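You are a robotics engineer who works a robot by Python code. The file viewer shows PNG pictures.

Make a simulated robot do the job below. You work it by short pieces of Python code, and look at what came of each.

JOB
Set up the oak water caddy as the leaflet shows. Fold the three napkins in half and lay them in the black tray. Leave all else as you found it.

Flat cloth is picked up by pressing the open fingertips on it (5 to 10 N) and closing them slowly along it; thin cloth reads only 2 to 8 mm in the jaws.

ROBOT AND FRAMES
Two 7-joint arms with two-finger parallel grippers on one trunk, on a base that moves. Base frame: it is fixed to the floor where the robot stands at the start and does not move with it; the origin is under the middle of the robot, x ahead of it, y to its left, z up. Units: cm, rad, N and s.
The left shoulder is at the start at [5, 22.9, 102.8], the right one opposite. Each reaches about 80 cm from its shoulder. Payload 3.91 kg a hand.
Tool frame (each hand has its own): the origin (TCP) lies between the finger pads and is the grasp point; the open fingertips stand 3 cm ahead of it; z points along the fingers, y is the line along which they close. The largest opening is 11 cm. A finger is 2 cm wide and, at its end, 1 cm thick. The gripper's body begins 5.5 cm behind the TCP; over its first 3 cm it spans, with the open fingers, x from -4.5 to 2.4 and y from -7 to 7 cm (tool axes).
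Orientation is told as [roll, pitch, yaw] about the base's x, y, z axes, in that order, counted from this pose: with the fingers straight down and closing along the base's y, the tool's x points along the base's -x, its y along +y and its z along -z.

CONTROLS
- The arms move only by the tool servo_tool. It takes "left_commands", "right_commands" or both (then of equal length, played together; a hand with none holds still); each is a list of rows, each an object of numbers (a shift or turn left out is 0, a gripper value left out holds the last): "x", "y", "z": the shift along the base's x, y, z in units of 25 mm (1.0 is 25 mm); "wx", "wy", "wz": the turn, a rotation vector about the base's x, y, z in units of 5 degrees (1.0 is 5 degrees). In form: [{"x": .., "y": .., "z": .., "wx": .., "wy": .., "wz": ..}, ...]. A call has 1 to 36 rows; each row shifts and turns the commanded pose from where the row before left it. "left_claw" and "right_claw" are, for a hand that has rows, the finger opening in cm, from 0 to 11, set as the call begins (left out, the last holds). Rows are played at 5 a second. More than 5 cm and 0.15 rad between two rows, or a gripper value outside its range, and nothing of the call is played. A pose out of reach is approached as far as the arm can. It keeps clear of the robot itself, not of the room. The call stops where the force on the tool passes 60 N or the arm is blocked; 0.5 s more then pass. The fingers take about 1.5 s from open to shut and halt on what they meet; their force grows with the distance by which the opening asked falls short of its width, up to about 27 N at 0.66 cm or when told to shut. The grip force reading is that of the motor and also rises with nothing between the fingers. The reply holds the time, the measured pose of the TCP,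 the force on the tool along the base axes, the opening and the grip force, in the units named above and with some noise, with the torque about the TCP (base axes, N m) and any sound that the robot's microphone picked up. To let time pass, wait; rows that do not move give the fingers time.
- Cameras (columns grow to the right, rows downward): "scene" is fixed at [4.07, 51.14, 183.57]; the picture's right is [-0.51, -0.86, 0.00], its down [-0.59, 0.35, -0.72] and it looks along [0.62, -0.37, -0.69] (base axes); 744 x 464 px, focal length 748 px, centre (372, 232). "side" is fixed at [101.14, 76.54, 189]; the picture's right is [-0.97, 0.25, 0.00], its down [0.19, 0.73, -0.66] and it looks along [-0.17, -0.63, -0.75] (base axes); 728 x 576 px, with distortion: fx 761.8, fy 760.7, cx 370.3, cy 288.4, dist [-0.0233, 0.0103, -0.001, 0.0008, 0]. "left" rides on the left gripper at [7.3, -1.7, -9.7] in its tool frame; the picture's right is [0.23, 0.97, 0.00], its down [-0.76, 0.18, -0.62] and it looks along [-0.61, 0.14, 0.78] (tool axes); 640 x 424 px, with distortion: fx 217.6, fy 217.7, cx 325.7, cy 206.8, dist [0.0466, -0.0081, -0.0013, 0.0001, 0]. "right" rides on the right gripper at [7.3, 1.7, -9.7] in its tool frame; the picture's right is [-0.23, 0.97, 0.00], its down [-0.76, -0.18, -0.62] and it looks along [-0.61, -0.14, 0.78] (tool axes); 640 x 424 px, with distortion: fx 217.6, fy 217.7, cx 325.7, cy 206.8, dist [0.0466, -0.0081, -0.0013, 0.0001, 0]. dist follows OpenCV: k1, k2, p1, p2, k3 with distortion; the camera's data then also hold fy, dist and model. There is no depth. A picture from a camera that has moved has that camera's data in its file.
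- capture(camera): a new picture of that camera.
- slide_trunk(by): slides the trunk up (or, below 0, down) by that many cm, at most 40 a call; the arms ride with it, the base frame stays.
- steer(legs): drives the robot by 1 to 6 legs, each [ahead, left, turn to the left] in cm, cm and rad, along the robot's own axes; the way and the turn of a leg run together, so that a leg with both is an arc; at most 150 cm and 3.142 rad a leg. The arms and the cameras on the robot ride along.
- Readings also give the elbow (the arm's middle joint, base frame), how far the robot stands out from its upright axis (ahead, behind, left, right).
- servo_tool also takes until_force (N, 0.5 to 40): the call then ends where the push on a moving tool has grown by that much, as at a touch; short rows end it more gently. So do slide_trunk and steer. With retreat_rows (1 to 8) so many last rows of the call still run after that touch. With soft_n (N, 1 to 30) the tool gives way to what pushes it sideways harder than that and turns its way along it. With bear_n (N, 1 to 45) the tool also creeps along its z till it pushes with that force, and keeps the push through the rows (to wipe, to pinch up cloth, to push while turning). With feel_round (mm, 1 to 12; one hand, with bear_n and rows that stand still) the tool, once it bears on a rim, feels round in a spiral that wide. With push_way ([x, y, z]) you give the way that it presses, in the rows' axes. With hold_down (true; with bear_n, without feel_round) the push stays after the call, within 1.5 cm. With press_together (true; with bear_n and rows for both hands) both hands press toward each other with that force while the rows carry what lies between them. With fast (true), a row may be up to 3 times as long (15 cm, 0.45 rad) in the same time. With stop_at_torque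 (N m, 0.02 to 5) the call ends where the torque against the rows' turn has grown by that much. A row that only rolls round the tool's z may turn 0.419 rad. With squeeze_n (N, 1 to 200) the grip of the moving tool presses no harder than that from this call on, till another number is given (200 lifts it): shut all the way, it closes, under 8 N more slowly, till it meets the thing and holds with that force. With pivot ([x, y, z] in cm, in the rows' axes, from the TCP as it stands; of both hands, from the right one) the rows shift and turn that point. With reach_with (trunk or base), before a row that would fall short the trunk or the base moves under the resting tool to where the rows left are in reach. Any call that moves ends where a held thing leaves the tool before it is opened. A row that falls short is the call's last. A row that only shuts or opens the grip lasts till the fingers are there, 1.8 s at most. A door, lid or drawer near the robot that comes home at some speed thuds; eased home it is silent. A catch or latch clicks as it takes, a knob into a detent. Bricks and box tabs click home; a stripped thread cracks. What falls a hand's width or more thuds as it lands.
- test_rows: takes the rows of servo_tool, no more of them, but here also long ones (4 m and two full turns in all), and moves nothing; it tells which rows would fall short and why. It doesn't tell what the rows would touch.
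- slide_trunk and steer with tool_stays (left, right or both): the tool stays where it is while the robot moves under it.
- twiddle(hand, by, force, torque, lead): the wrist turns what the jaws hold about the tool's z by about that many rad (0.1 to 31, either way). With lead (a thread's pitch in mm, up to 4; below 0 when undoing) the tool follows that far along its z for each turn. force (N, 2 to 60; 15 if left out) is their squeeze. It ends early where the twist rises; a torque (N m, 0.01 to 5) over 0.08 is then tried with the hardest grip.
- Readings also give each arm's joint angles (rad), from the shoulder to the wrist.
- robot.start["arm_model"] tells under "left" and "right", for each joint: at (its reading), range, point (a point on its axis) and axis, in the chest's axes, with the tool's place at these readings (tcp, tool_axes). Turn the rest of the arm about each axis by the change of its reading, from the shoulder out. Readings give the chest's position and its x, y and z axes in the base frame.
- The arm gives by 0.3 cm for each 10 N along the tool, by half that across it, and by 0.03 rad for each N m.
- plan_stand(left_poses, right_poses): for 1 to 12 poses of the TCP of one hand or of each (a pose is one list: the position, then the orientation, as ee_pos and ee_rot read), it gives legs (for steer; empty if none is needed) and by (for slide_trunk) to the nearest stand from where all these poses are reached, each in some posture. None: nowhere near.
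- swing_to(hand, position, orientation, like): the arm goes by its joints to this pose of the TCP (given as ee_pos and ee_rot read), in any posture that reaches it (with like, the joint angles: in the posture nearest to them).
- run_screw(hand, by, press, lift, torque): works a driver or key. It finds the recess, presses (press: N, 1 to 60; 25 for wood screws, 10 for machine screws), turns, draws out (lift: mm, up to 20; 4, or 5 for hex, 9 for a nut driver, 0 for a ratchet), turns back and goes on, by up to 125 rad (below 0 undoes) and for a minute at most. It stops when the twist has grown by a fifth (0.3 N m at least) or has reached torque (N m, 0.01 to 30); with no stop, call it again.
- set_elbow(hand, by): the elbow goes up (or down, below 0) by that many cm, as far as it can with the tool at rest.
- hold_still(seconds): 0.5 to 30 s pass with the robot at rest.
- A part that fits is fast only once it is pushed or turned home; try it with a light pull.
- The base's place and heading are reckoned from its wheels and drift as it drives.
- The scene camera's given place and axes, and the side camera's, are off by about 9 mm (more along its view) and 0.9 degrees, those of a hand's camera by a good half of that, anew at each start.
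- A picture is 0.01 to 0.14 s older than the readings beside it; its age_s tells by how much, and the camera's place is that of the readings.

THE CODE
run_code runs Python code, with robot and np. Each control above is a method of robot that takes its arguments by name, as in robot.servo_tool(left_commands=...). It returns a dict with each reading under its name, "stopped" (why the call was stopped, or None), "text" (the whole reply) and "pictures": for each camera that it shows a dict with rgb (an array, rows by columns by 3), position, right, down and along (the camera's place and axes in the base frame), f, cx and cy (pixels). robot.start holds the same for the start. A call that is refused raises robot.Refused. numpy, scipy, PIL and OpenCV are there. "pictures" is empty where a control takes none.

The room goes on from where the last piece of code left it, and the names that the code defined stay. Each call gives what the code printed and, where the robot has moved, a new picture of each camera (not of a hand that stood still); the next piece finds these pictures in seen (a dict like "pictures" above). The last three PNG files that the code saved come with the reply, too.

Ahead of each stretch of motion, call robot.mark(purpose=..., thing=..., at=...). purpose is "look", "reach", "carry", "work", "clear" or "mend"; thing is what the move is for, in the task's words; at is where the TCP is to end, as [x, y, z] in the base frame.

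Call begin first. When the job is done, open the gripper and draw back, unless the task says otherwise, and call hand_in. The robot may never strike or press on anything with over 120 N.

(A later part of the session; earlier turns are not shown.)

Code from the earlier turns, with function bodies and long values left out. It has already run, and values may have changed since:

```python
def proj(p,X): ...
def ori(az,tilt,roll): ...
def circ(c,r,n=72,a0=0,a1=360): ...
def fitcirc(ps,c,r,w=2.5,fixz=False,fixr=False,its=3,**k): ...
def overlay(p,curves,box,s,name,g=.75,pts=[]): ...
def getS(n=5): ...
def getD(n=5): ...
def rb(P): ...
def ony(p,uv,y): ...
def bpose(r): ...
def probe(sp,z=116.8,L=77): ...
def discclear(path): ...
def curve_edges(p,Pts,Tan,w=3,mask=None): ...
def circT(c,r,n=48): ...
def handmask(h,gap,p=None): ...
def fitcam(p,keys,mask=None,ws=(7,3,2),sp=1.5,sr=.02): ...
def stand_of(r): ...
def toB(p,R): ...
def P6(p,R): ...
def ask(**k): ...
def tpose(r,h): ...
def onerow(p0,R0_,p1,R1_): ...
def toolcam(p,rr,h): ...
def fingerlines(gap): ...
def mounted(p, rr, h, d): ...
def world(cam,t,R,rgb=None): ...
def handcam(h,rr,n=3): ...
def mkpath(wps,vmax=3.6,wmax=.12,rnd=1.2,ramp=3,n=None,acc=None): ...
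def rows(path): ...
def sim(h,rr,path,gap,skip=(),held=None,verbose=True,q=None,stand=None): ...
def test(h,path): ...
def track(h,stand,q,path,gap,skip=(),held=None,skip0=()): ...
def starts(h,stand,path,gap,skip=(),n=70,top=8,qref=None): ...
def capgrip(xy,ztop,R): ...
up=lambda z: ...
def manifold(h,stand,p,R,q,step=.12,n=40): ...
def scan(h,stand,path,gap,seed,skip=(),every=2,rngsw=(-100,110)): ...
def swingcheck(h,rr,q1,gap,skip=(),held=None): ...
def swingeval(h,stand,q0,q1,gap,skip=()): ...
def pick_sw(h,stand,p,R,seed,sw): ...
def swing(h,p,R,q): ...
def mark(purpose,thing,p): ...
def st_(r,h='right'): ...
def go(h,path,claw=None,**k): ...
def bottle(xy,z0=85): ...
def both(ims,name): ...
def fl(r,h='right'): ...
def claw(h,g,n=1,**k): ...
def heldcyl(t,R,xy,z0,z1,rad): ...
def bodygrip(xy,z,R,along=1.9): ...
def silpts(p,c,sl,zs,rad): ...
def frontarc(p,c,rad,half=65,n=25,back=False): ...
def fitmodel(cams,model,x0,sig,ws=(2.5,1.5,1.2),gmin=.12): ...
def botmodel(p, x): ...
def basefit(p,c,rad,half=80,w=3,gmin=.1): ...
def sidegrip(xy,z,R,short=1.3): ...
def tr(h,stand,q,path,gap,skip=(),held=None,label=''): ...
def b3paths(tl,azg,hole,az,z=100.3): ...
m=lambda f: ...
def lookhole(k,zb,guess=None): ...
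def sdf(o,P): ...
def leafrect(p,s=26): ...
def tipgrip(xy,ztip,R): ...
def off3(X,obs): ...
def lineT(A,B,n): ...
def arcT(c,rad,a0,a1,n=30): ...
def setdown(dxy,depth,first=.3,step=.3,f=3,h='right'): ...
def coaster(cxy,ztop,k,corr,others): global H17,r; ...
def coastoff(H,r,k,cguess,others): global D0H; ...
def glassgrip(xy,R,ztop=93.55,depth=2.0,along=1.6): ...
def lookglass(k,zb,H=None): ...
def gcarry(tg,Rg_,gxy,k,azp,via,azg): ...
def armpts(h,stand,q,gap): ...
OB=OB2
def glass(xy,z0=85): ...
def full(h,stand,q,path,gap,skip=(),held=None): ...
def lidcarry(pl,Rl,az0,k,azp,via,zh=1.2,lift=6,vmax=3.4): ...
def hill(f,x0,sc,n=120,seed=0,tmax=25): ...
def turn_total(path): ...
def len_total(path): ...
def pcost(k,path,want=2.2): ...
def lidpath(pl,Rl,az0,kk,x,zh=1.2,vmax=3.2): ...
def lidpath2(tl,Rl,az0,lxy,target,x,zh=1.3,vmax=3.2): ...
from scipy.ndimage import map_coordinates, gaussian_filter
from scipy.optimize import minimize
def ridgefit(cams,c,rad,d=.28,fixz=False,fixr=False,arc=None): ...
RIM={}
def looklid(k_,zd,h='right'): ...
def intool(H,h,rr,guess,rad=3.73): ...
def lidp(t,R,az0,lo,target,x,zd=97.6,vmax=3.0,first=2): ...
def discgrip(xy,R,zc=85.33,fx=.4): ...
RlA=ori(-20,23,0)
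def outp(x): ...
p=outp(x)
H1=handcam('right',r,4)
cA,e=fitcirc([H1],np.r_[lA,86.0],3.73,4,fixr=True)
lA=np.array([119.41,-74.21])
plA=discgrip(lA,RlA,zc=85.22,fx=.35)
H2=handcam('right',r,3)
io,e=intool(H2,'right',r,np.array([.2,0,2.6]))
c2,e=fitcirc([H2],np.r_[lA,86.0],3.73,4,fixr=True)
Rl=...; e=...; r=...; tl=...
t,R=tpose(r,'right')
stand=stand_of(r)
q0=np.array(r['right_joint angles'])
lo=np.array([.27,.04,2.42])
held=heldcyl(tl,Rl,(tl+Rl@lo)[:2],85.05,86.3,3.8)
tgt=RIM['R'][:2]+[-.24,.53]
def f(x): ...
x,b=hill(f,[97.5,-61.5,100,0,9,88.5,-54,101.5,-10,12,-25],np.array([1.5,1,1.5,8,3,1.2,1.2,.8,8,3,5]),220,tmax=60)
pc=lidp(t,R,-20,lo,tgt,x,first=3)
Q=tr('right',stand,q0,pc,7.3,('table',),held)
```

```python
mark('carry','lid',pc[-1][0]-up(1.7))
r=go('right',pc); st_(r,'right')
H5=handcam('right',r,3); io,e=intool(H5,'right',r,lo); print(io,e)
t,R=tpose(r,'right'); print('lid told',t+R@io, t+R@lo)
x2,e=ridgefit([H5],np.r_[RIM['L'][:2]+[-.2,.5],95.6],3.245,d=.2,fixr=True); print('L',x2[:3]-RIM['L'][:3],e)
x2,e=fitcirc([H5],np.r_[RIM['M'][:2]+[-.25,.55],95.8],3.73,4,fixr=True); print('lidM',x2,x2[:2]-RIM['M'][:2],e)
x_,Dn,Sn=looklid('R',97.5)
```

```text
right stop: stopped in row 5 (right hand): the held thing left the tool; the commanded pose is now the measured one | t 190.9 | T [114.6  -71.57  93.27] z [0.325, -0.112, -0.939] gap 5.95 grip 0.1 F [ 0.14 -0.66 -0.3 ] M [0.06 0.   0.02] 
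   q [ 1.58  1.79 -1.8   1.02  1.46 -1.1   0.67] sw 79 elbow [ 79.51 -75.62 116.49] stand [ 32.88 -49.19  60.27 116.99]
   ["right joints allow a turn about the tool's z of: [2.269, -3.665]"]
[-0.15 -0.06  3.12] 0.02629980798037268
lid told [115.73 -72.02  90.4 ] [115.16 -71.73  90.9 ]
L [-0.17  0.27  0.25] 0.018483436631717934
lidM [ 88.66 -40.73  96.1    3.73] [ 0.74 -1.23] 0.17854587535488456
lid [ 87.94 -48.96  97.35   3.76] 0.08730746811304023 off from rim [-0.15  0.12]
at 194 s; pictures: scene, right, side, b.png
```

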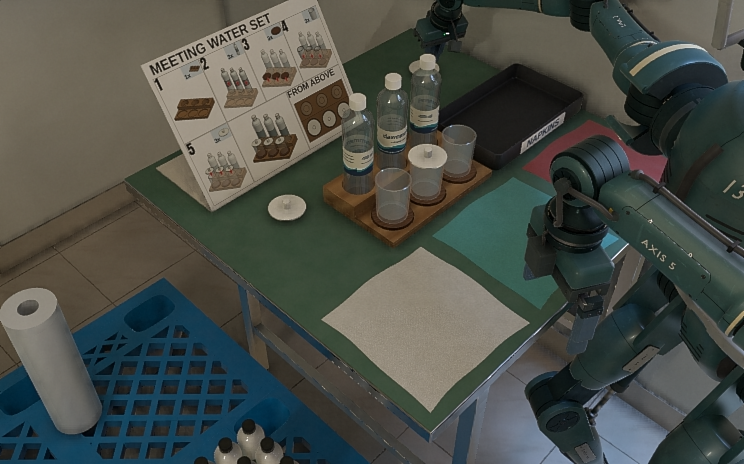

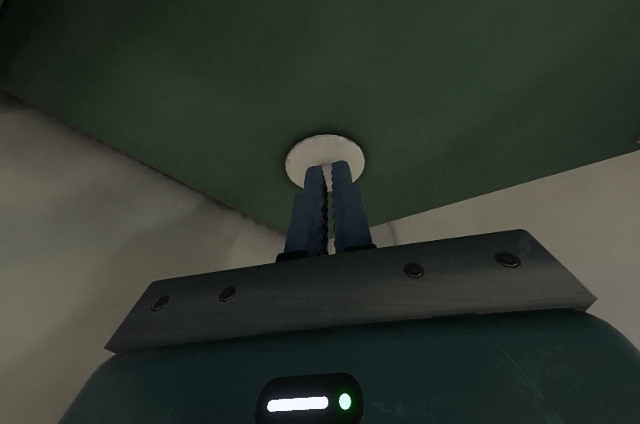

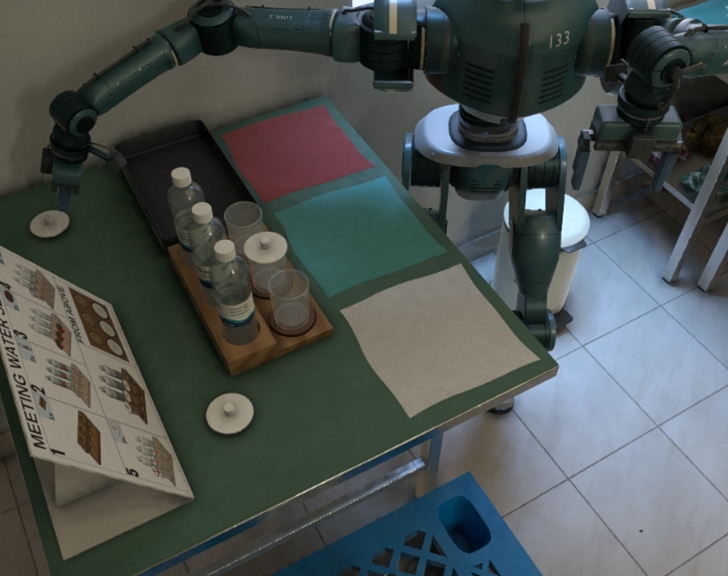

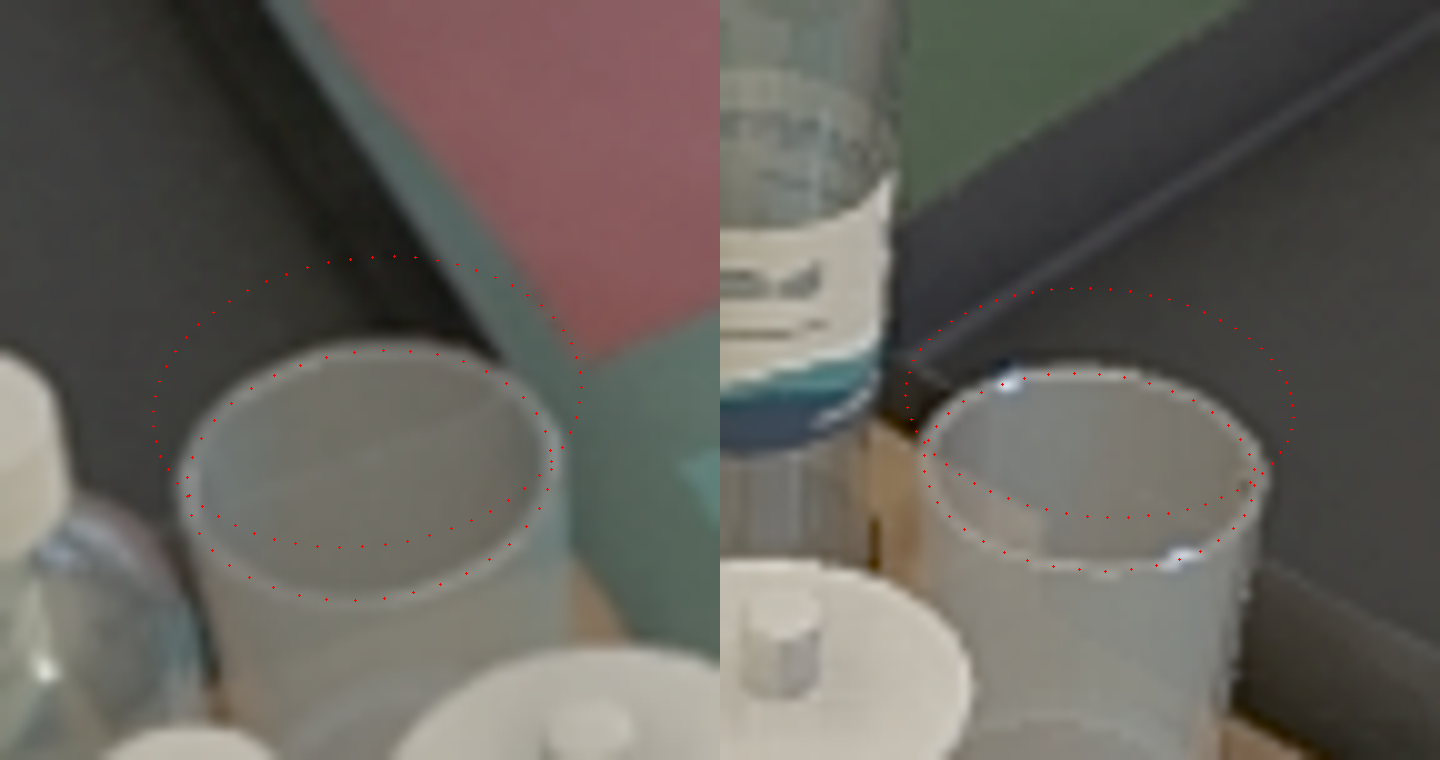

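```python
print(r['text'][-420:])
for k_,v_ in list(globals().items()):
    if isinstance(v_,np.ndarray) and v_.shape==(3,3) and abs(np.linalg.det(v_)-1)<.01 and v_[2,2]<0:
        print(k_,'tilt %.0f'%np.degrees(np.arccos(-v_[2,2])),end='; ')
print()
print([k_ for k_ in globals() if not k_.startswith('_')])
Dn=getD(); print(fitcirc([Dn],np.r_[119.2,-74.8,86.02],3.76,3,fixz=True,fixr=True))
H4=handcam('right',r,3); print(fitcirc([H4],np.r_[119.1,-74.1,86.03],3.73,4,fixz=True,fixr=True))
```

```text
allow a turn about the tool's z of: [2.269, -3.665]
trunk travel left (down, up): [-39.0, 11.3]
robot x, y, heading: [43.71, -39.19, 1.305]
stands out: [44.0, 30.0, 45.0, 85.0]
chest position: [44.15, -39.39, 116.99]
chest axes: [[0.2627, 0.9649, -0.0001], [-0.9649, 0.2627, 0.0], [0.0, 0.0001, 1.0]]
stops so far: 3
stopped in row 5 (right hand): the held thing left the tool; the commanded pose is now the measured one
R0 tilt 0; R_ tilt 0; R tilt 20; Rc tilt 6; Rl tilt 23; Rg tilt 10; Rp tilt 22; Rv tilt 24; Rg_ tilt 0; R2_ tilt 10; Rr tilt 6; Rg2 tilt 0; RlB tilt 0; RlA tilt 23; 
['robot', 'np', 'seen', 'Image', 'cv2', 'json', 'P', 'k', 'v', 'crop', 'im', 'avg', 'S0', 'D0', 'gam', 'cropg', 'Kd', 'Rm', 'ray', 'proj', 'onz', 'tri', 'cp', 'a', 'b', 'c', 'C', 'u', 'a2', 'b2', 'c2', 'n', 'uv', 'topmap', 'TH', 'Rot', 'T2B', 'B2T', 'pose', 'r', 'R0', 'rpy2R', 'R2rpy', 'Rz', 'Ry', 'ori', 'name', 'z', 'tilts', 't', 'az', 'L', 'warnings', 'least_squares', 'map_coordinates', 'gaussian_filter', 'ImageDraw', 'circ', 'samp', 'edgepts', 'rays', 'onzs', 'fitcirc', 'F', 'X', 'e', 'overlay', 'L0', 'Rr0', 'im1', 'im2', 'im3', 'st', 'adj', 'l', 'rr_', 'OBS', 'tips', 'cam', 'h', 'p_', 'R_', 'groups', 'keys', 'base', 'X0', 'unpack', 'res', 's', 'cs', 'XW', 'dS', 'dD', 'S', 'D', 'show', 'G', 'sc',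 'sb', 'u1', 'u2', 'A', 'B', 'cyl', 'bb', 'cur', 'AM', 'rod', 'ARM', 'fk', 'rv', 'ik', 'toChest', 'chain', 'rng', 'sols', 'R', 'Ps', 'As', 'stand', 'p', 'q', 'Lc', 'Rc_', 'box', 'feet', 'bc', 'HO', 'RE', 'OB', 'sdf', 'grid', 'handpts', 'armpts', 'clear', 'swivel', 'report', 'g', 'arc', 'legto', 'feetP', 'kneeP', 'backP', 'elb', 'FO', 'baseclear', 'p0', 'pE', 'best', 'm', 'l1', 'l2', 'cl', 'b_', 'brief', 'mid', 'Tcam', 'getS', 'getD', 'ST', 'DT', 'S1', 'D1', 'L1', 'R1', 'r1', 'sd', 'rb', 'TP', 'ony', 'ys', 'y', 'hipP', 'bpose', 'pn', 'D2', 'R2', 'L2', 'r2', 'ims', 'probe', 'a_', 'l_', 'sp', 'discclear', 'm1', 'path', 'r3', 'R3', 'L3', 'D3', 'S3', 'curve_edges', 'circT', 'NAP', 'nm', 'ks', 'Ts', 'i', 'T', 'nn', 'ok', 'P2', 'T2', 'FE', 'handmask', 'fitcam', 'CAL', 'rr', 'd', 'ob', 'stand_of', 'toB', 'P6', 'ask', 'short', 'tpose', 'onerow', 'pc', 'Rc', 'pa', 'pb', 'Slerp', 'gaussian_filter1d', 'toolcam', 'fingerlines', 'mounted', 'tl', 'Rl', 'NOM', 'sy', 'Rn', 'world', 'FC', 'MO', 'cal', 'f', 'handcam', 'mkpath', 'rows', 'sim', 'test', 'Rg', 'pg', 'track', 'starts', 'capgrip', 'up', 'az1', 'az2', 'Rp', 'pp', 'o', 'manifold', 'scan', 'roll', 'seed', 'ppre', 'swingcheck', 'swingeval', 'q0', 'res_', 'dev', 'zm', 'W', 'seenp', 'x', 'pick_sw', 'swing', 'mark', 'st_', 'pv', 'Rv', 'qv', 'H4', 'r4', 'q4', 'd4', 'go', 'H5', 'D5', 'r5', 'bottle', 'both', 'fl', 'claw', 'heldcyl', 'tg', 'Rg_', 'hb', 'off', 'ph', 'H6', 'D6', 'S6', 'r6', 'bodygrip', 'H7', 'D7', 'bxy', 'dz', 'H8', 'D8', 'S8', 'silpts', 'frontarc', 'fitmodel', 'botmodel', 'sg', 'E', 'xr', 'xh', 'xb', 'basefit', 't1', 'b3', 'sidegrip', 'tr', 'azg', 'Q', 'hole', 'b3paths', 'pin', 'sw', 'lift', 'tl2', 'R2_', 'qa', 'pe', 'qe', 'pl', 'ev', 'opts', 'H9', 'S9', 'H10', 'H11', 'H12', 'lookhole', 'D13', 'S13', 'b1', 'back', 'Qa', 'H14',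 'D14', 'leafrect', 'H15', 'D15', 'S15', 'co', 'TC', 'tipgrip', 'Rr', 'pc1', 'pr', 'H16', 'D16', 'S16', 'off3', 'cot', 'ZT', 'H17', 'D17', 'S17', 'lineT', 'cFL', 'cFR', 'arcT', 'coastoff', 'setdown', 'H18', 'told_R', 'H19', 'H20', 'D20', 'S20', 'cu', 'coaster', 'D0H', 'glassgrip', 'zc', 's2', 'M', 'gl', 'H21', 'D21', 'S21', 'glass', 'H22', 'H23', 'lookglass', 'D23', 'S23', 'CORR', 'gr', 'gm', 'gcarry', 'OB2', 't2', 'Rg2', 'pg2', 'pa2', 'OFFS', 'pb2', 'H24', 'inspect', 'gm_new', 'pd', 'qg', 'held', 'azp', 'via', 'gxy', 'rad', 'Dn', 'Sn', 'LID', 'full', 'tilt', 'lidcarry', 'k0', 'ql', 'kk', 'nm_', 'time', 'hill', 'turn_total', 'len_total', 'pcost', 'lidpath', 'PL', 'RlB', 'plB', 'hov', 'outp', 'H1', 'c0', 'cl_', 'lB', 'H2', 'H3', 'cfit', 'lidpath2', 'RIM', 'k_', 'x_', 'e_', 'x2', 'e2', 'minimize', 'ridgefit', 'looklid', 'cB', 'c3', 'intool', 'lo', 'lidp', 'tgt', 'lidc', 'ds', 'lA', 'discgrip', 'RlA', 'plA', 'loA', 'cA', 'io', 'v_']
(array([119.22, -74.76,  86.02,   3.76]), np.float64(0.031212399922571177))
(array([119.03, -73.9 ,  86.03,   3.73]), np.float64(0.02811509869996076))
at 194 s; pictures: none, as the robot has not moved
```

```python
t,R=tpose(r,'right'); stand=stand_of(r); q0=np.array(r['right_joint angles'])
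lA=np.array([119.1,-73.98]); RlA=ori(-20,22,0); plA=discgrip(lA,RlA,zc=85.2,fx=.2)
pa=mkpath([(t,R),(plA+up(4.6)+[-1,.5,0],RlA),(plA+up(3.8),RlA)],vmax=1.3,ramp=2); pb=mkpath([pa[-1],(plA,RlA)],vmax=1.6,ramp=2)
Q=tr('right',stand,q0,pa+pb[1:],9,('table',))
dst=np.array([110.3,-67.5]); pe=plA+np.r_[dst-lA,.45]
pd=mkpath([(plA,RlA),(plA+up(.45),RlA),(pe,RlA)],vmax=2.2,ramp=3,rnd=.3); print(np.array([p for p,_ in pd]))
Q=tr('right',stand,Q[-1],pd,7.3,('table',)); test('right',pa+pb[1:]+pd[1:])
Rv_=ori(-10,0,0); pv_=tipgrip(dst,85.3,Rv_); tr('right',stand,Q[-1],mkpath([pd[-1],(pv_,Rv_)]),9,('table',));
```

```text
mg 0.45 sp 0.09 11 rows; ik err 0.000 end q [ 1.46  1.56 -2.12  0.62  1.95 -0.85  0.45] sw 53 elbow [ 83.13 -69.84 115.73] [(6.2, 'tray', 'cam', 11), (8.3, 'wall', 'elbow', 0), (13.7, 'B2', 'cam', 0), (14.3, 'cadH', 'cam', 11)]
[[118.23 -73.66  88.36]
 [118.17 -73.62  88.6 ]
 [117.58 -73.18  88.81]
 [116.3  -72.24  88.81]
 [114.78 -71.12  88.81]
 [113.25 -70.    88.81]
 [111.72 -68.87  88.81]
 [110.45 -67.93  88.81]
 [109.69 -67.37  88.81]
 [109.43 -67.18  88.81]]
 mg 0.45 sp 0.15 9 rows; ik err 0.000 end q [ 1.5   1.88 -1.88  1.39  1.3  -0.99  1.06] sw 72 elbow [ 77.69 -77.68 116.88] [(3.9, 'tray', 'cam', 6), (6.2, 'wall', 'elbow', 9), (7.6, 'B2', 'cam', 9), (7.7, 'cadH', 'cam', 9)]
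test: every row is in reach
 mg 0.58 sp 0.16 7 rows; ik err 0.000 end q [ 1.56  1.65 -1.98  0.87  1.86 -1.25  0.4 ] sw 67 elbow [ 81.94 -72.07 116.2 ] [(3.9, 'tray', 'cam', 0), (6.2, 'wall', 'elbow', 0), (7.6, 'B2', 'cam', 0), (7.7, 'cadH', 'cam', 0)]
at 194 s; pictures: scene, side
```

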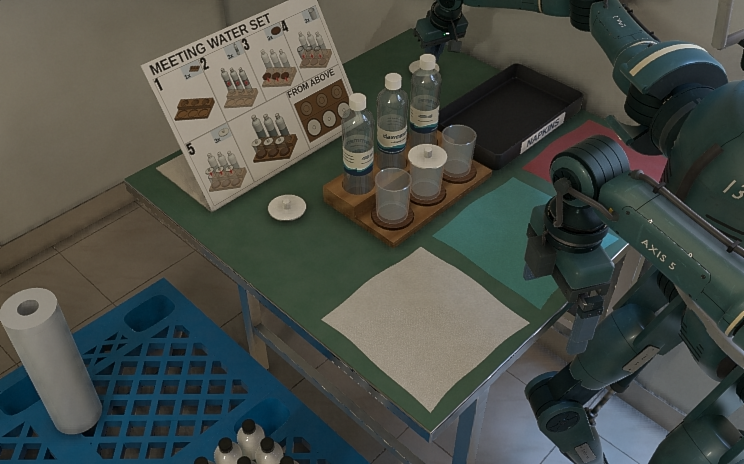

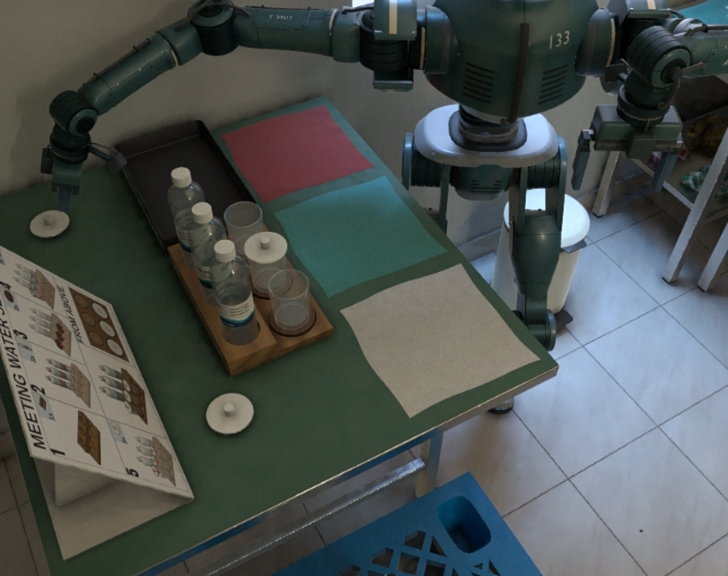

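```python
mark('mend','lid',plA)
r=go('right',pa,claw=9.0); st_(r,'right')
if r['right_finger_gap']>8.2:
    H1=handcam('right',r,3); cA,e=fitcirc([H1],np.r_[lA,86.03],3.73,4,fixz=True); print(cA,e)
    t,R=tpose(r,'right'); plA=discgrip(cA[:2],RlA,zc=85.2,fx=.2)
    r=go('right',mkpath([(t,R),(plA,RlA)],vmax=1.6,ramp=2)); st_(r,'right')
    H2=handcam('right',r,3); io,e=intool(H2,'right',r,np.array([.2,0,2.5])); print(io,e)
    if abs(io[1])<.45 and io[2]<2.7 and abs(io[0])<.6 and r['right_force'][2]<2:
        r=claw('right',0,squeeze_n=10); st_(r,'right')
        tl,Rl=tpose(r,'right'); H3=handcam('right',r,3); lo,e=intool(H3,'right',r,io); print(lo,e)
        overlay(H3,fl(r),(245,105,415,235),8,'a.png',g=.55)
```

```text
right stop: None | t 195.9 | T [118.22 -73.67  92.12] z [0.35, -0.129, -0.928] gap 8.98 grip 0.1 F [ 0.05 -0.22  0.1 ] M [0.03 0.   0.01] 
   q [ 1.55  1.63 -1.93  0.69  1.68 -0.99  0.5 ] sw 69 elbow [ 82.2  -71.54 116.28] stand [ 32.88 -49.19  60.27 116.99]
   ["right joints allow a turn about the tool's z of: [2.443, -3.491]"]
[119.11 -74.03  86.03   3.73] 0.029363292058400332
right stop: None | t 197.3 | T [118.3  -73.72  88.38] z [0.349, -0.131, -0.928] gap 8.98 grip 0.0 F [ 0.29 -0.49  0.  ] M [0.06 0.04 0.01] 
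   q [ 1.41  1.55 -2.08  0.6   1.97 -0.86  0.45] sw 53 elbow [ 83.22 -69.55 115.6 ] stand [ 32.88 -49.19  60.27 116.99]
   ["right joints allow a turn about the tool's z of: [2.443, -3.316]"]
[ 0.19 -0.05  2.37] 0.04280728503071907
right stop: None | t 199.4 | T [118.23 -73.73  88.46] z [0.352, -0.127, -0.927] gap 7.24 grip 8.4 F [ 0.51 -0.03 -0.1 ] M [ 0.02  0.07 -0.01] 
   q [ 1.42  1.56 -2.07  0.62  1.95 -0.85  0.45] sw 53 elbow [ 83.15 -69.96 115.7 ] stand [ 32.88 -49.19  60.27 116.99]
   ['left_mean force: [0.08, 0.02, 0.74]', 'right_mean force: [0.29, -0.12, 0.17]', "right joints allow a turn about the tool's z of: [2.443, -3.316]"]
[0.2  0.08 2.42] 0.03911559712471524
at 199 s; pictures: scene, right, side, a.png
```

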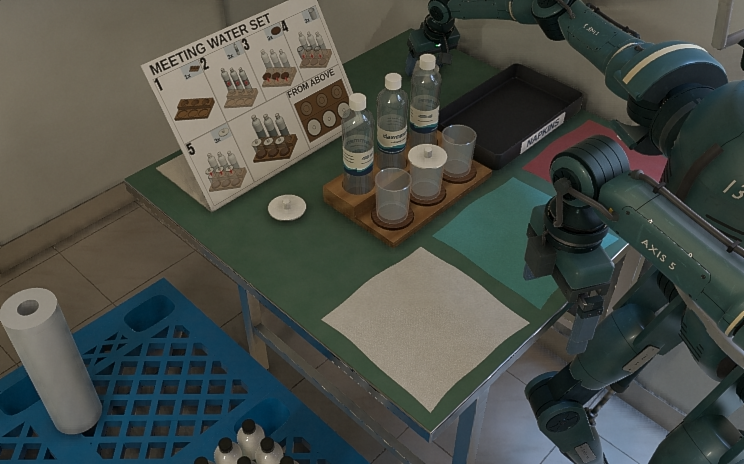

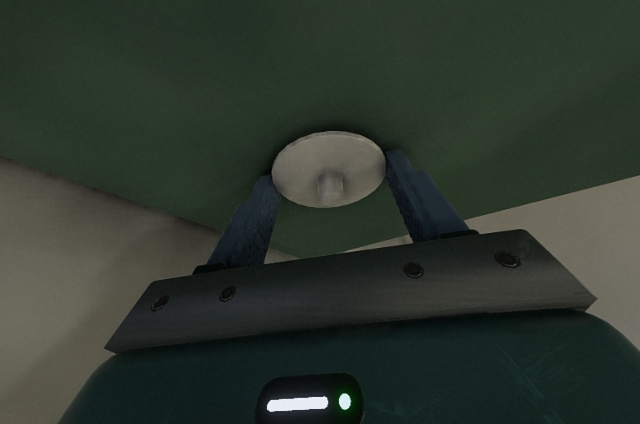

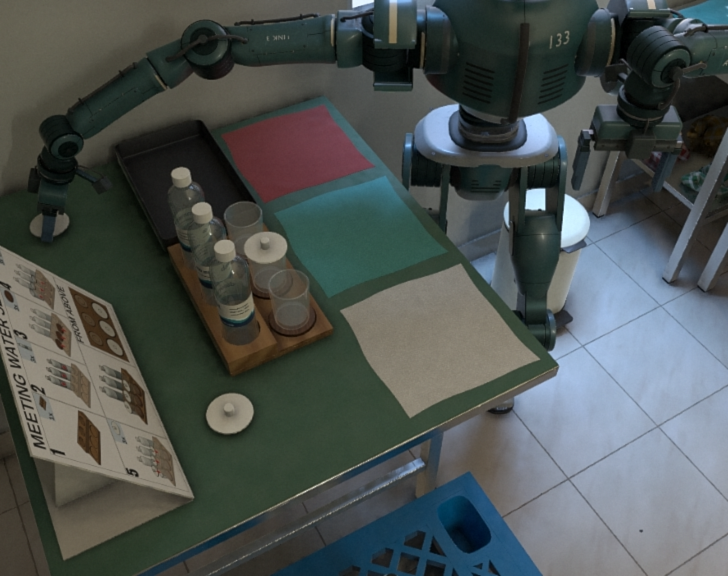

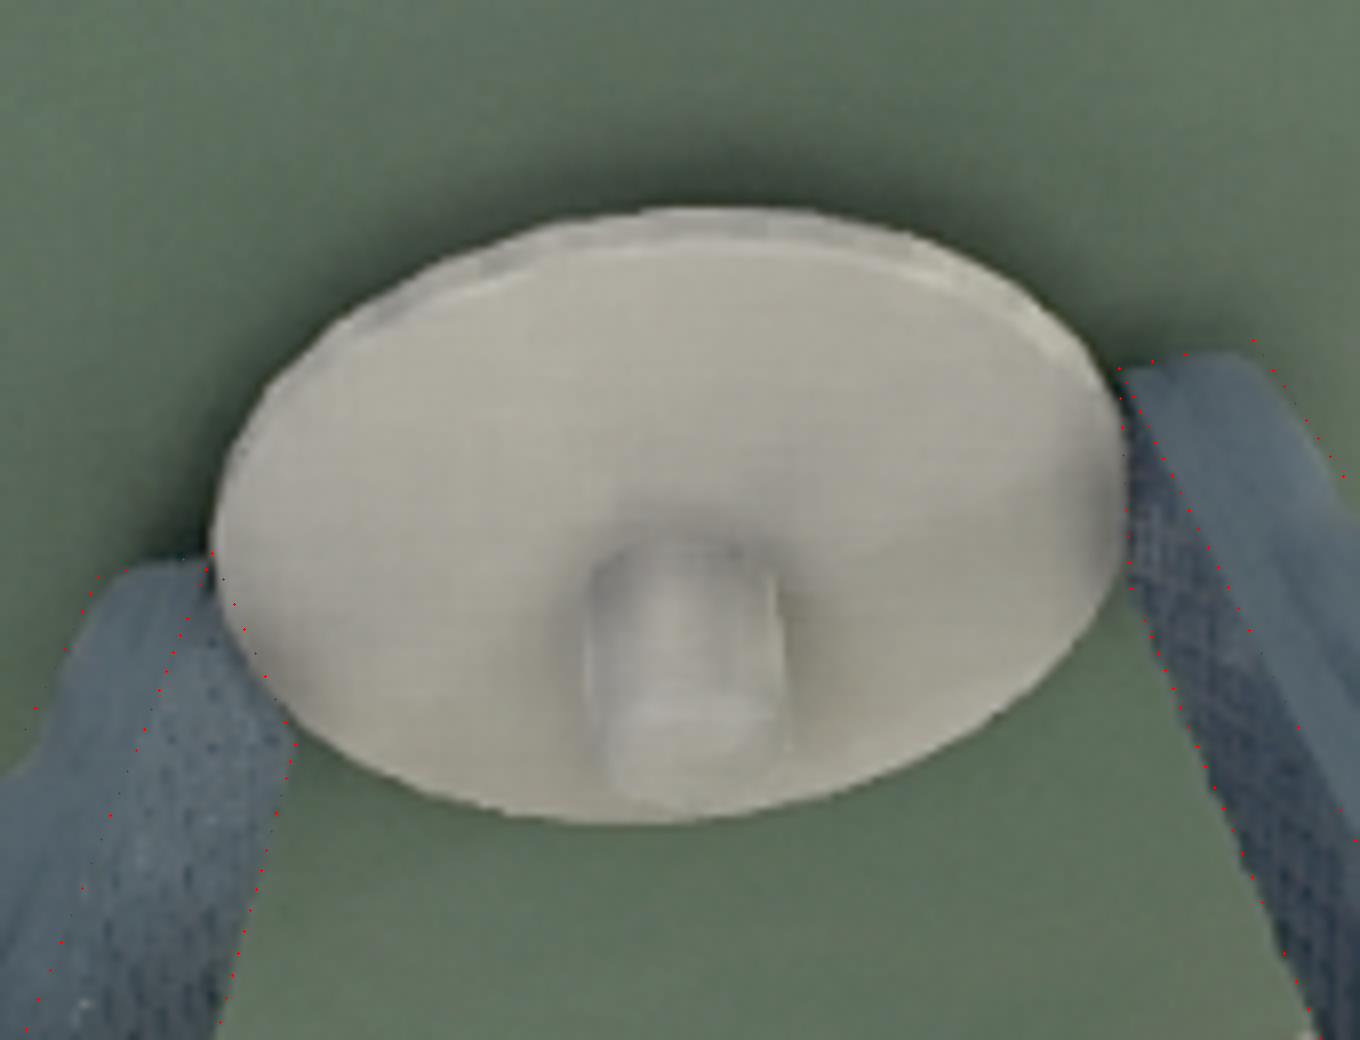

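```python
t,R=tpose(r,'right'); pe=t+np.r_[dst-cA[:2],.35]
pd=mkpath([(t,R),(t+up(.35),R),(pe,R)],vmax=2.0,ramp=3,rnd=.3)
mark('mend','lid',pe)
r=go('right',pd); st_(r,'right')
H5=handcam('right',r,3); io,e=intool(H5,'right',r,lo); print(lo,io,e); t,R=tpose(r,'right'); print(t+R@io)
both([overlay(H3,fl(r),(245,105,415,235),5,'a.png',g=.55),overlay(H5,fl(r),(245,105,415,235),5,'a.png',g=.55)],'a.png')
```

```text
right stop: None | t 201.7 | T [109.44 -67.14  88.72] z [0.352, -0.133, -0.926] gap 7.24 grip 8.1 F [ 0.31 -0.39 -0.3 ] M [0.04 0.04 0.01] 
   q [ 1.49  1.87 -1.87  1.39  1.31 -0.99  1.07] sw 71 elbow [ 77.88 -77.57 117.  ] stand [ 32.89 -49.18  60.27 117.  ]
   ["right joints allow a turn about the tool's z of: [1.92, -4.014]"]
[0.2  0.08 2.42] [0.22 0.07 2.39] 0.03987908886511682
[110.11 -67.32  86.42]
at 202 s; pictures: scene, right, side, a.png
```

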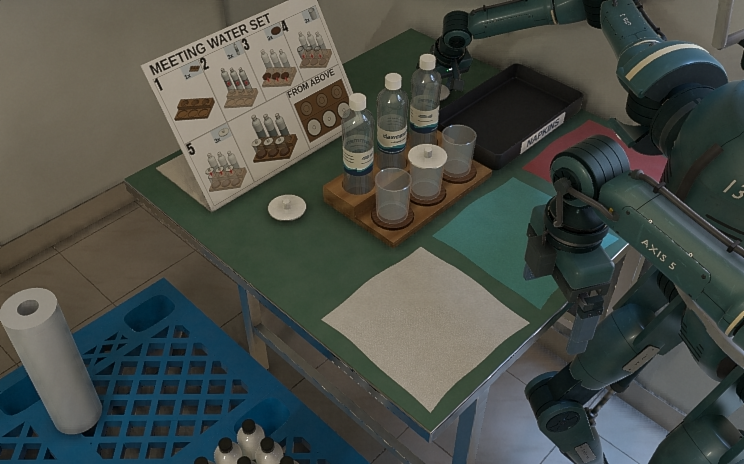

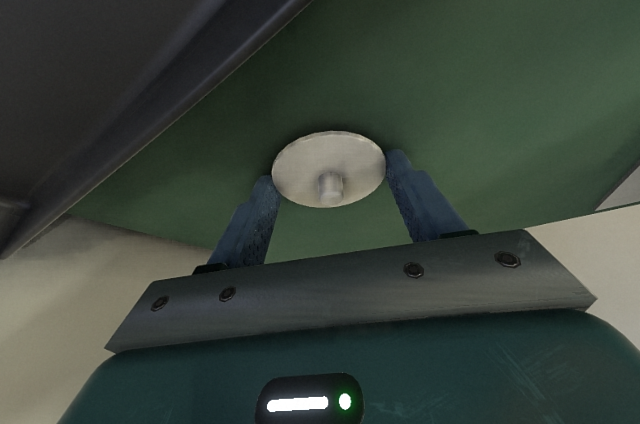

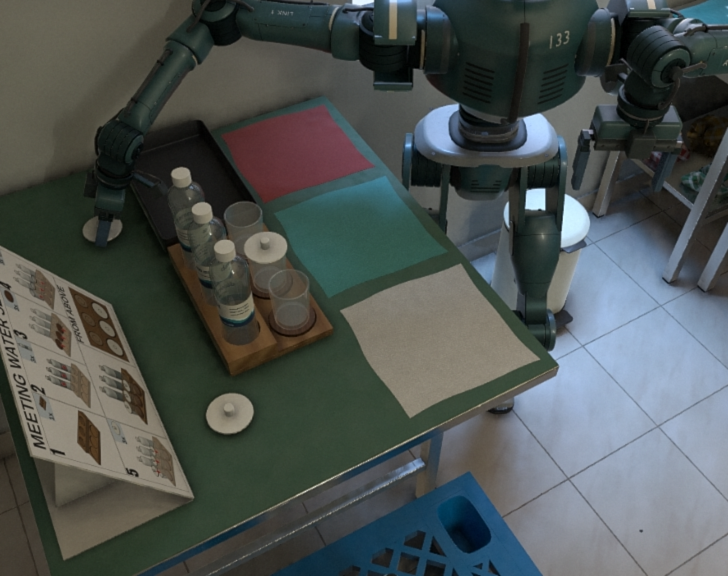

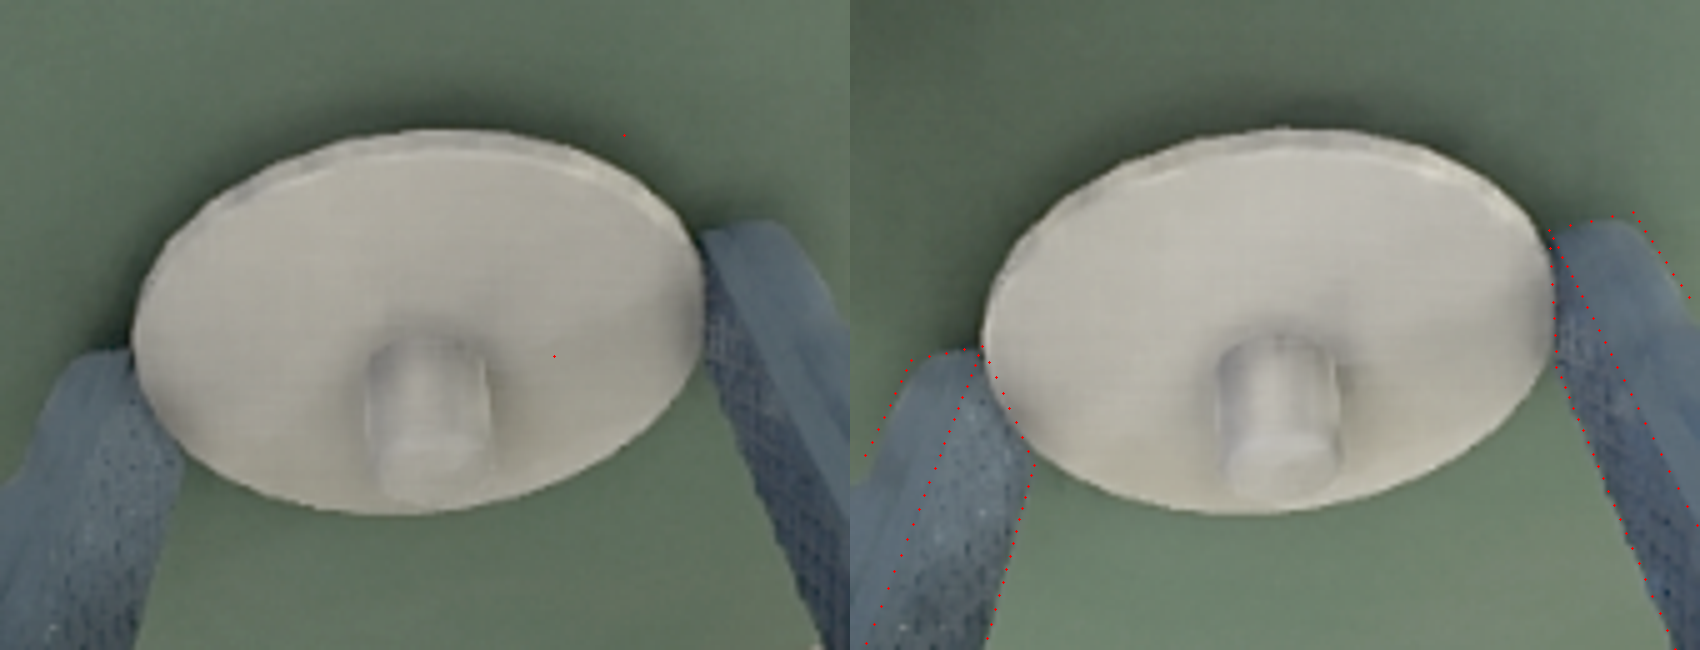

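```python
t,R=tpose(r,'right'); stand=stand_of(r); q0=np.array(r['right_joint angles'])
lo=np.array([.16,.05,2.5]); held=heldcyl(t,R,(t+R@lo)[:2],85.35,86.6,3.8)
print('az',np.degrees(np.arctan2(R[1,2],R[0,2])))
def f(x):
    x=x.copy(); x[10]=np.clip(x[10],-40,-22)
    p=lidp(t,R,-20.5,lo,tgt,x,first=4,vmax=3.2); return pcost(full('right',stand,q0,p[2:-2],7.3,skip=('table',),held=held),p,2.0)
x,b=hill(f,[98.12,-62.34,101.28,-10.21,8.3,87.63,-54.09,101.4,-15.81,14.75,-30.22],np.array([1.5,1,1.5,8,3,1.2,1.2,.8,8,3,5])*.7,220,tmax=60)
x[10]=np.clip(x[10],-40,-22); pc=lidp(t,R,-20.5,lo,tgt,x,first=4,vmax=2.2); print(x,b)
Q=tr('right',stand,q0,pc,7.3,('table',),held); print(np.c_[np.array([p for p,_ in pc]),Q])
```

```text
az -20.72370988043136
[100.07 -64.14 100.98 -26.93   7.85  86.89 -54.88 102.09 -30.36  12.16 -32.02] 0.9904765890880047
 mg 0.20 sp 0.10 22 rows; ik err 0.000 end q [ 1.45  1.74 -1.44  2.31  1.27 -1.78  2.13] sw 89 elbow [ 80.41 -74.42 117.68] [(1.0, 'GM', 'held', 22), (1.9, 'lidM', 'held', 22), (2.0, 'B2', 'body', 13), (2.0, 'wall', 'elbow', 13)]
[[109.44 -67.14  88.72   1.48   1.87  -1.87   1.39   1.3   -0.99   1.07]
 [109.43 -67.14  89.08   1.49   1.88  -1.86   1.4    1.3   -1.     1.07]
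 [109.43 -67.14  90.17   1.49   1.89  -1.83   1.41   1.3   -1.03   1.06]
 [109.26 -67.08  91.9    1.5    1.91  -1.77   1.43   1.29  -1.1    1.04]
 [108.32 -66.78  93.61   1.5    1.93  -1.71   1.47   1.3   -1.18   1.04]
 [106.8  -66.29  95.04   1.51   1.96  -1.66   1.52   1.32  -1.26   1.06]
 [105.21 -65.78  96.44   1.51   1.99  -1.61   1.57   1.35  -1.34   1.08]
 [103.63 -65.28  97.84   1.52   2.01  -1.57   1.62   1.38  -1.42   1.11]
 [102.04 -64.76  99.23   1.52   2.03  -1.52   1.66   1.42  -1.5    1.14]
 [100.43 -64.15 100.46   1.53   2.04  -1.48   1.71   1.45  -1.56   1.18]
 [ 98.72 -63.17 101.05   1.53   2.06  -1.46   1.78   1.47  -1.59   1.24]
 [ 96.95 -61.94 101.24   1.53   2.08  -1.46   1.87   1.46  -1.61   1.32]
 [ 95.17 -60.7  101.39   1.53   2.09  -1.45   1.96   1.46  -1.62   1.4 ]
 [ 93.4  -59.45 101.54   1.53   2.09  -1.44   2.04   1.46  -1.64   1.49]
 [ 91.62 -58.21 101.69   1.53   2.09  -1.43   2.11   1.46  -1.65   1.57]
 [ 89.84 -56.96 101.84   1.53   2.08  -1.42   2.19   1.46  -1.68   1.66]
 [ 88.15 -55.67 101.98   1.53   2.06  -1.41   2.25   1.46  -1.7    1.75]
 [ 87.12 -54.06 102.     1.53   2.01  -1.4    2.3    1.44  -1.72   1.85]
 [ 87.01 -51.99 101.87   1.51   1.92  -1.4    2.31   1.4   -1.75   1.95]
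 [ 87.08 -49.89 101.64   1.49   1.83  -1.4    2.31   1.35  -1.79   2.05]
 [ 87.13 -48.62 101.01   1.47   1.77  -1.41   2.31   1.31  -1.8    2.11]
 [ 87.15 -48.25 100.26   1.45   1.75  -1.43   2.31   1.28  -1.79   2.13]
 [ 87.15 -48.17  99.98   1.45   1.74  -1.44   2.31   1.27  -1.78   2.13]]
at 202 s; pictures: none, as the robot has not moved
```

```python
mark('carry','lid',pc[-1][0]-up(1.7))
r=go('right',pc); st_(r,'right')
H5=handcam('right',r,3); io,e=intool(H5,'right',r,lo); print(io,e)
t,R=tpose(r,'right'); print('lid told',t+R@io, t+R@lo)
if r['stopped'] is None:
    x2,e=fitcirc([H5],np.r_[RIM['M'][:2]+[-.25,.55],95.8],3.73,4,fixr=True); print('lidM',x2,x2[:2]-RIM['M'][:2],e)
    x_,Dn,Sn=looklid('R',97.5)
```

```text
right stop: None | t 206.5 | T [ 87.23 -48.19  99.95] z [0.322, -0.198, -0.926] gap 7.24 grip 8.3 F [ 0.22 -0.37 -0.4 ] M [0.04 0.02 0.01] 
   q [ 1.43  1.75 -1.42  2.31  1.27 -1.77  2.13] sw 88 elbow [ 80.32 -74.48 117.8 ] stand [ 32.88 -49.18  60.27 116.99]
   ["right joints allow a turn about the tool's z of: [0.873, -5.061]"]
[0.23 0.11 2.35] 0.032757629124462125
lid told [ 87.87 -48.45  97.69] [ 87.94 -48.56  97.57]
lidM [ 87.5  -38.96  95.93   3.73] [-0.42  0.54] 0.007277648954677529
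lid [ 88.32 -49.31  97.19   3.76] 0.056386986078259094 off from rim [ 0.23 -0.24]
at 207 s; pictures: scene, right, side, b.png
```

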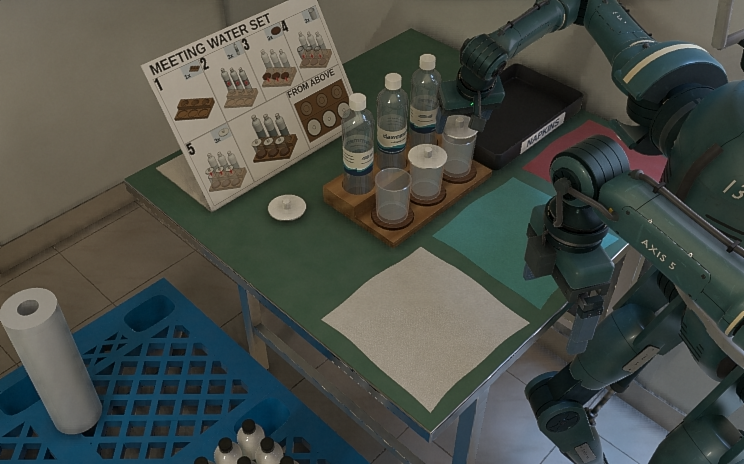

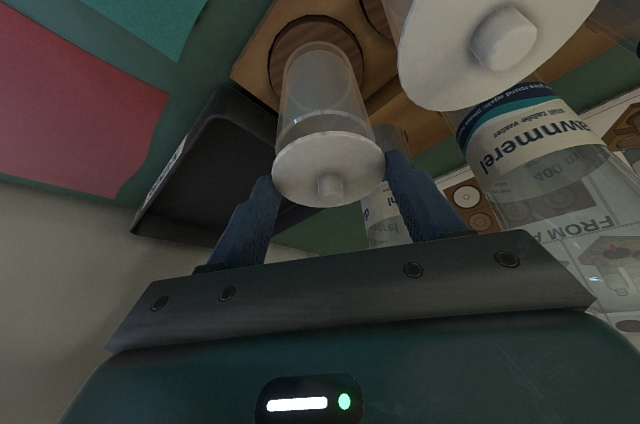

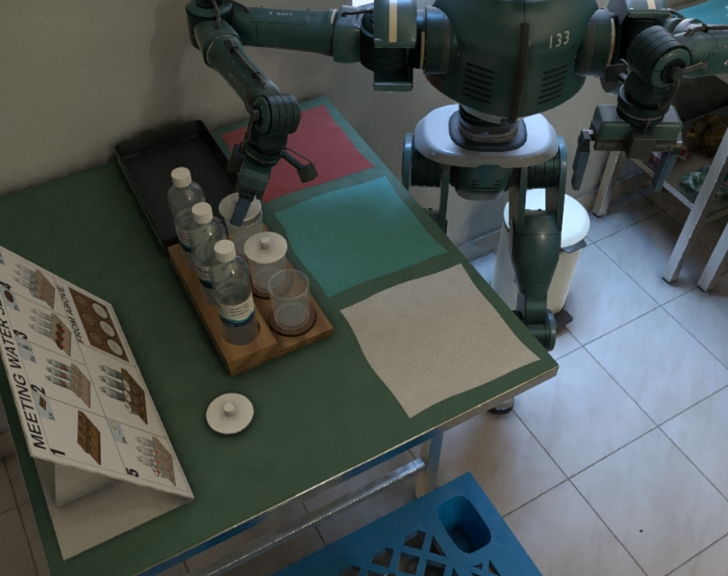

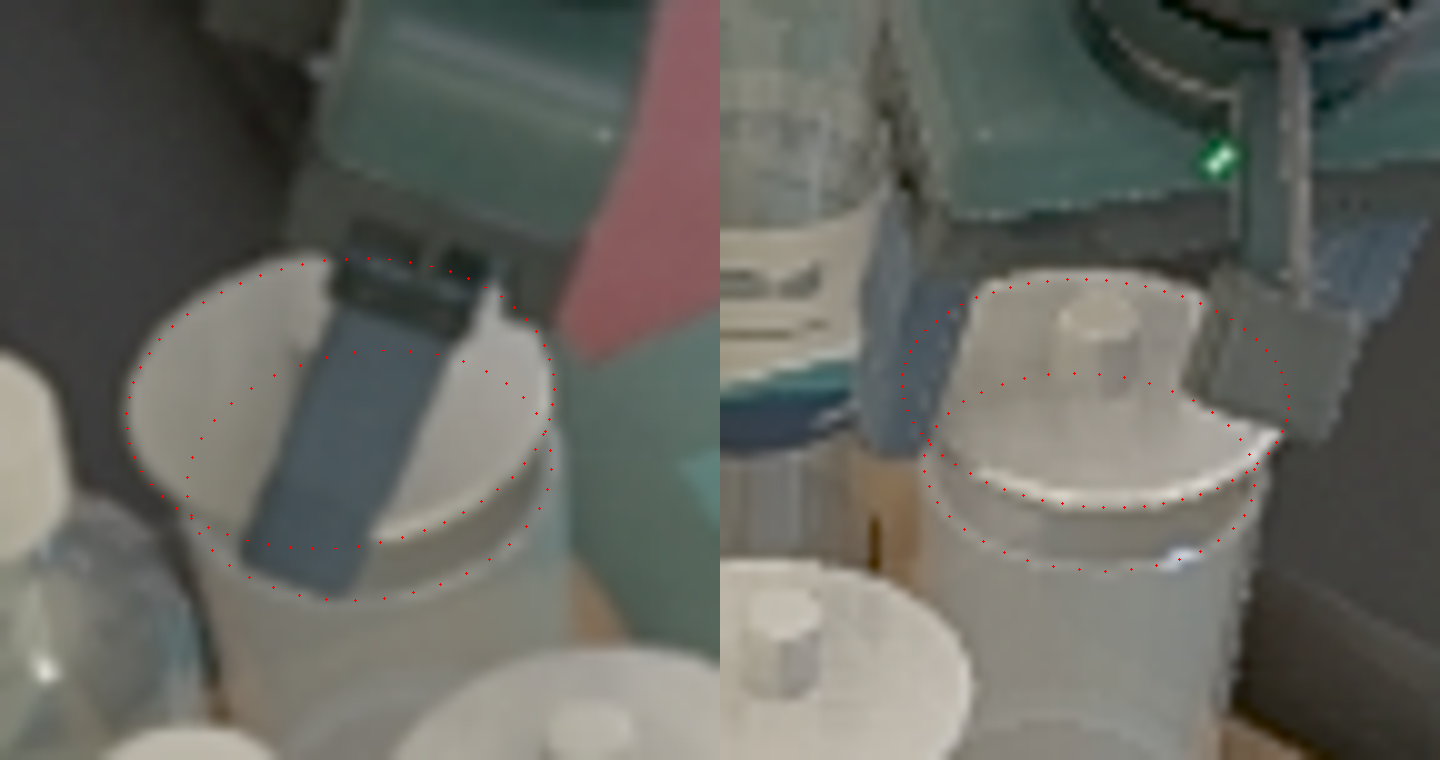

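```python
for z in [97.35,97.5,97.65]:
    print(z,fitcirc([Dn],np.r_[88.3,-49.2,z],3.76,2.5,fixr=True,fixz=True)[0][:2]-RIM['R'][:2],fitcirc([Sn],np.r_[88.2,-49.2,z],3.76,2.5,fixr=True,fixz=True)[0][:2]-RIM['R'][:2])
def ridgearc(p,c,rad,a0,a1,d=.2):
    g=np.asarray(p['rgb'],float).mean(2)**.6
    def sc(x):
        f=lambda r_:map_coordinates(g,proj(p,circ([x[0],x[1],c[2]],r_,80,a0,a1))[:,::-1].T,order=1)
        return -np.mean(np.tanh((2*f(rad)-f(rad-d)-f(rad+d))/1.5))
    s=minimize(sc,c[:2],method='Nelder-Mead',options=dict(initial_simplex=c[:2]+np.r_[np.zeros((1,2)),np.eye(2)*.12],xatol=.003)); return s.x,-s.fun
for z in [95.6,95.7,95.8]:
    xr_,e=ridgearc(H5,np.r_[RIM['R'][:2]+[-.35,.55],z],3.245,85,215); print(z,xr_,xr_-RIM['R'][:2],e)
xr_,e=ridgearc(H5,np.r_[RIM['R'][:2]+[-.35,.55],95.7],3.245,85,215)
lc=t+R@lo
overlay(H5,[circ([*xr_,95.7],3.245,60),circ(lc+up(.2),3.73,60),circ(lc-up(.2),3.73,30,90,210)],(250,85,410,220),8,'a.png',g=.6);
```

```text
97.35 [ 0.29 -0.07] [ 0.11 -0.07]
97.5 [ 0.26 -0.12] [-0.01  0.11]
97.65 [0.3  0.04] [-0.03 -0.16]
95.6 [ 87.77 -48.57] [-0.32  0.51] 0.9869306408285776
95.7 [ 87.7  -48.54] [-0.39  0.54] 0.9859345950938143
95.8 [ 87.66 -48.48] [-0.42  0.6 ] 0.9843354816879814
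at 207 s; pictures: a.png
```

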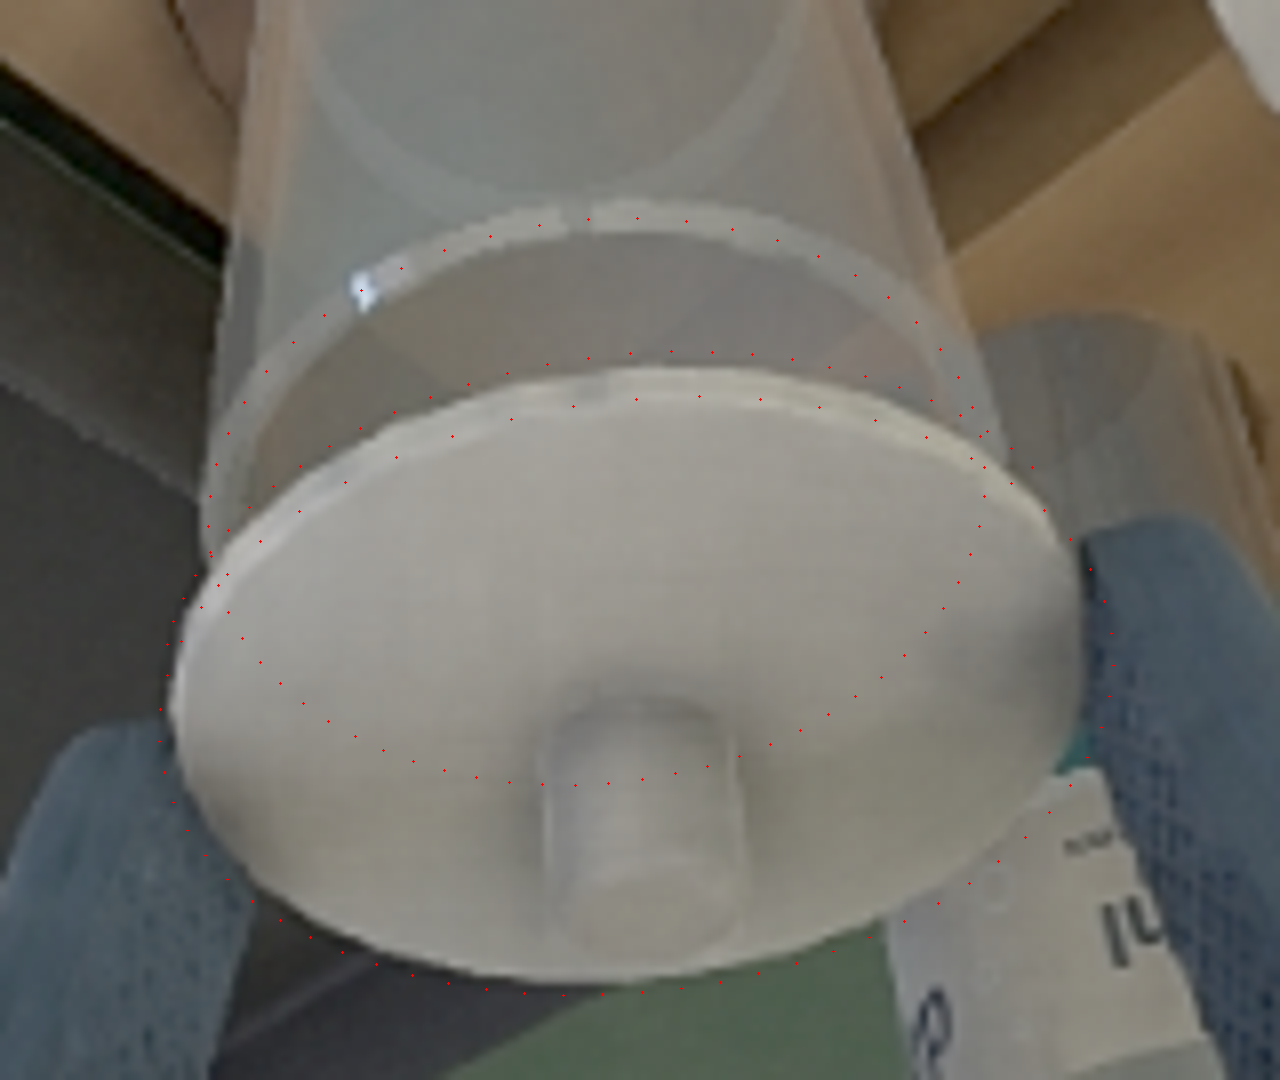

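```python
r=setdown([-.2,.03],2.35,first=.45,step=.3,f=2.0)
x_,Dn,Sn=looklid('R',95.8)
```

```text
right stop: stopped in row 7 (right hand): the force on the tool changed by as much as was asked; the commanded pose now lies on the row's line, as far along as the tool got | t 208.4 | T [ 86.98 -48.17  98.38] z [0.321, -0.197, -0.926] gap 7.24 grip 8.1 F [ 0.24 -0.27 -0.1 ] M [ 0.03  0.04 -0.01] 
   q [ 1.4   1.75 -1.45  2.31  1.24 -1.73  2.15] sw 87 elbow [ 80.44 -74.42 117.78] stand [ 32.87 -49.19  60.27 116.98]
   ["right joints allow a turn about the tool's z of: [0.873, -5.061]"]
went down 1.5700000000000074
lid [ 88.04 -49.36  95.7    3.76] 0.036780831773442116 off from rim [-0.05 -0.28]
at 208 s; pictures: scene, right, side, b.png
```

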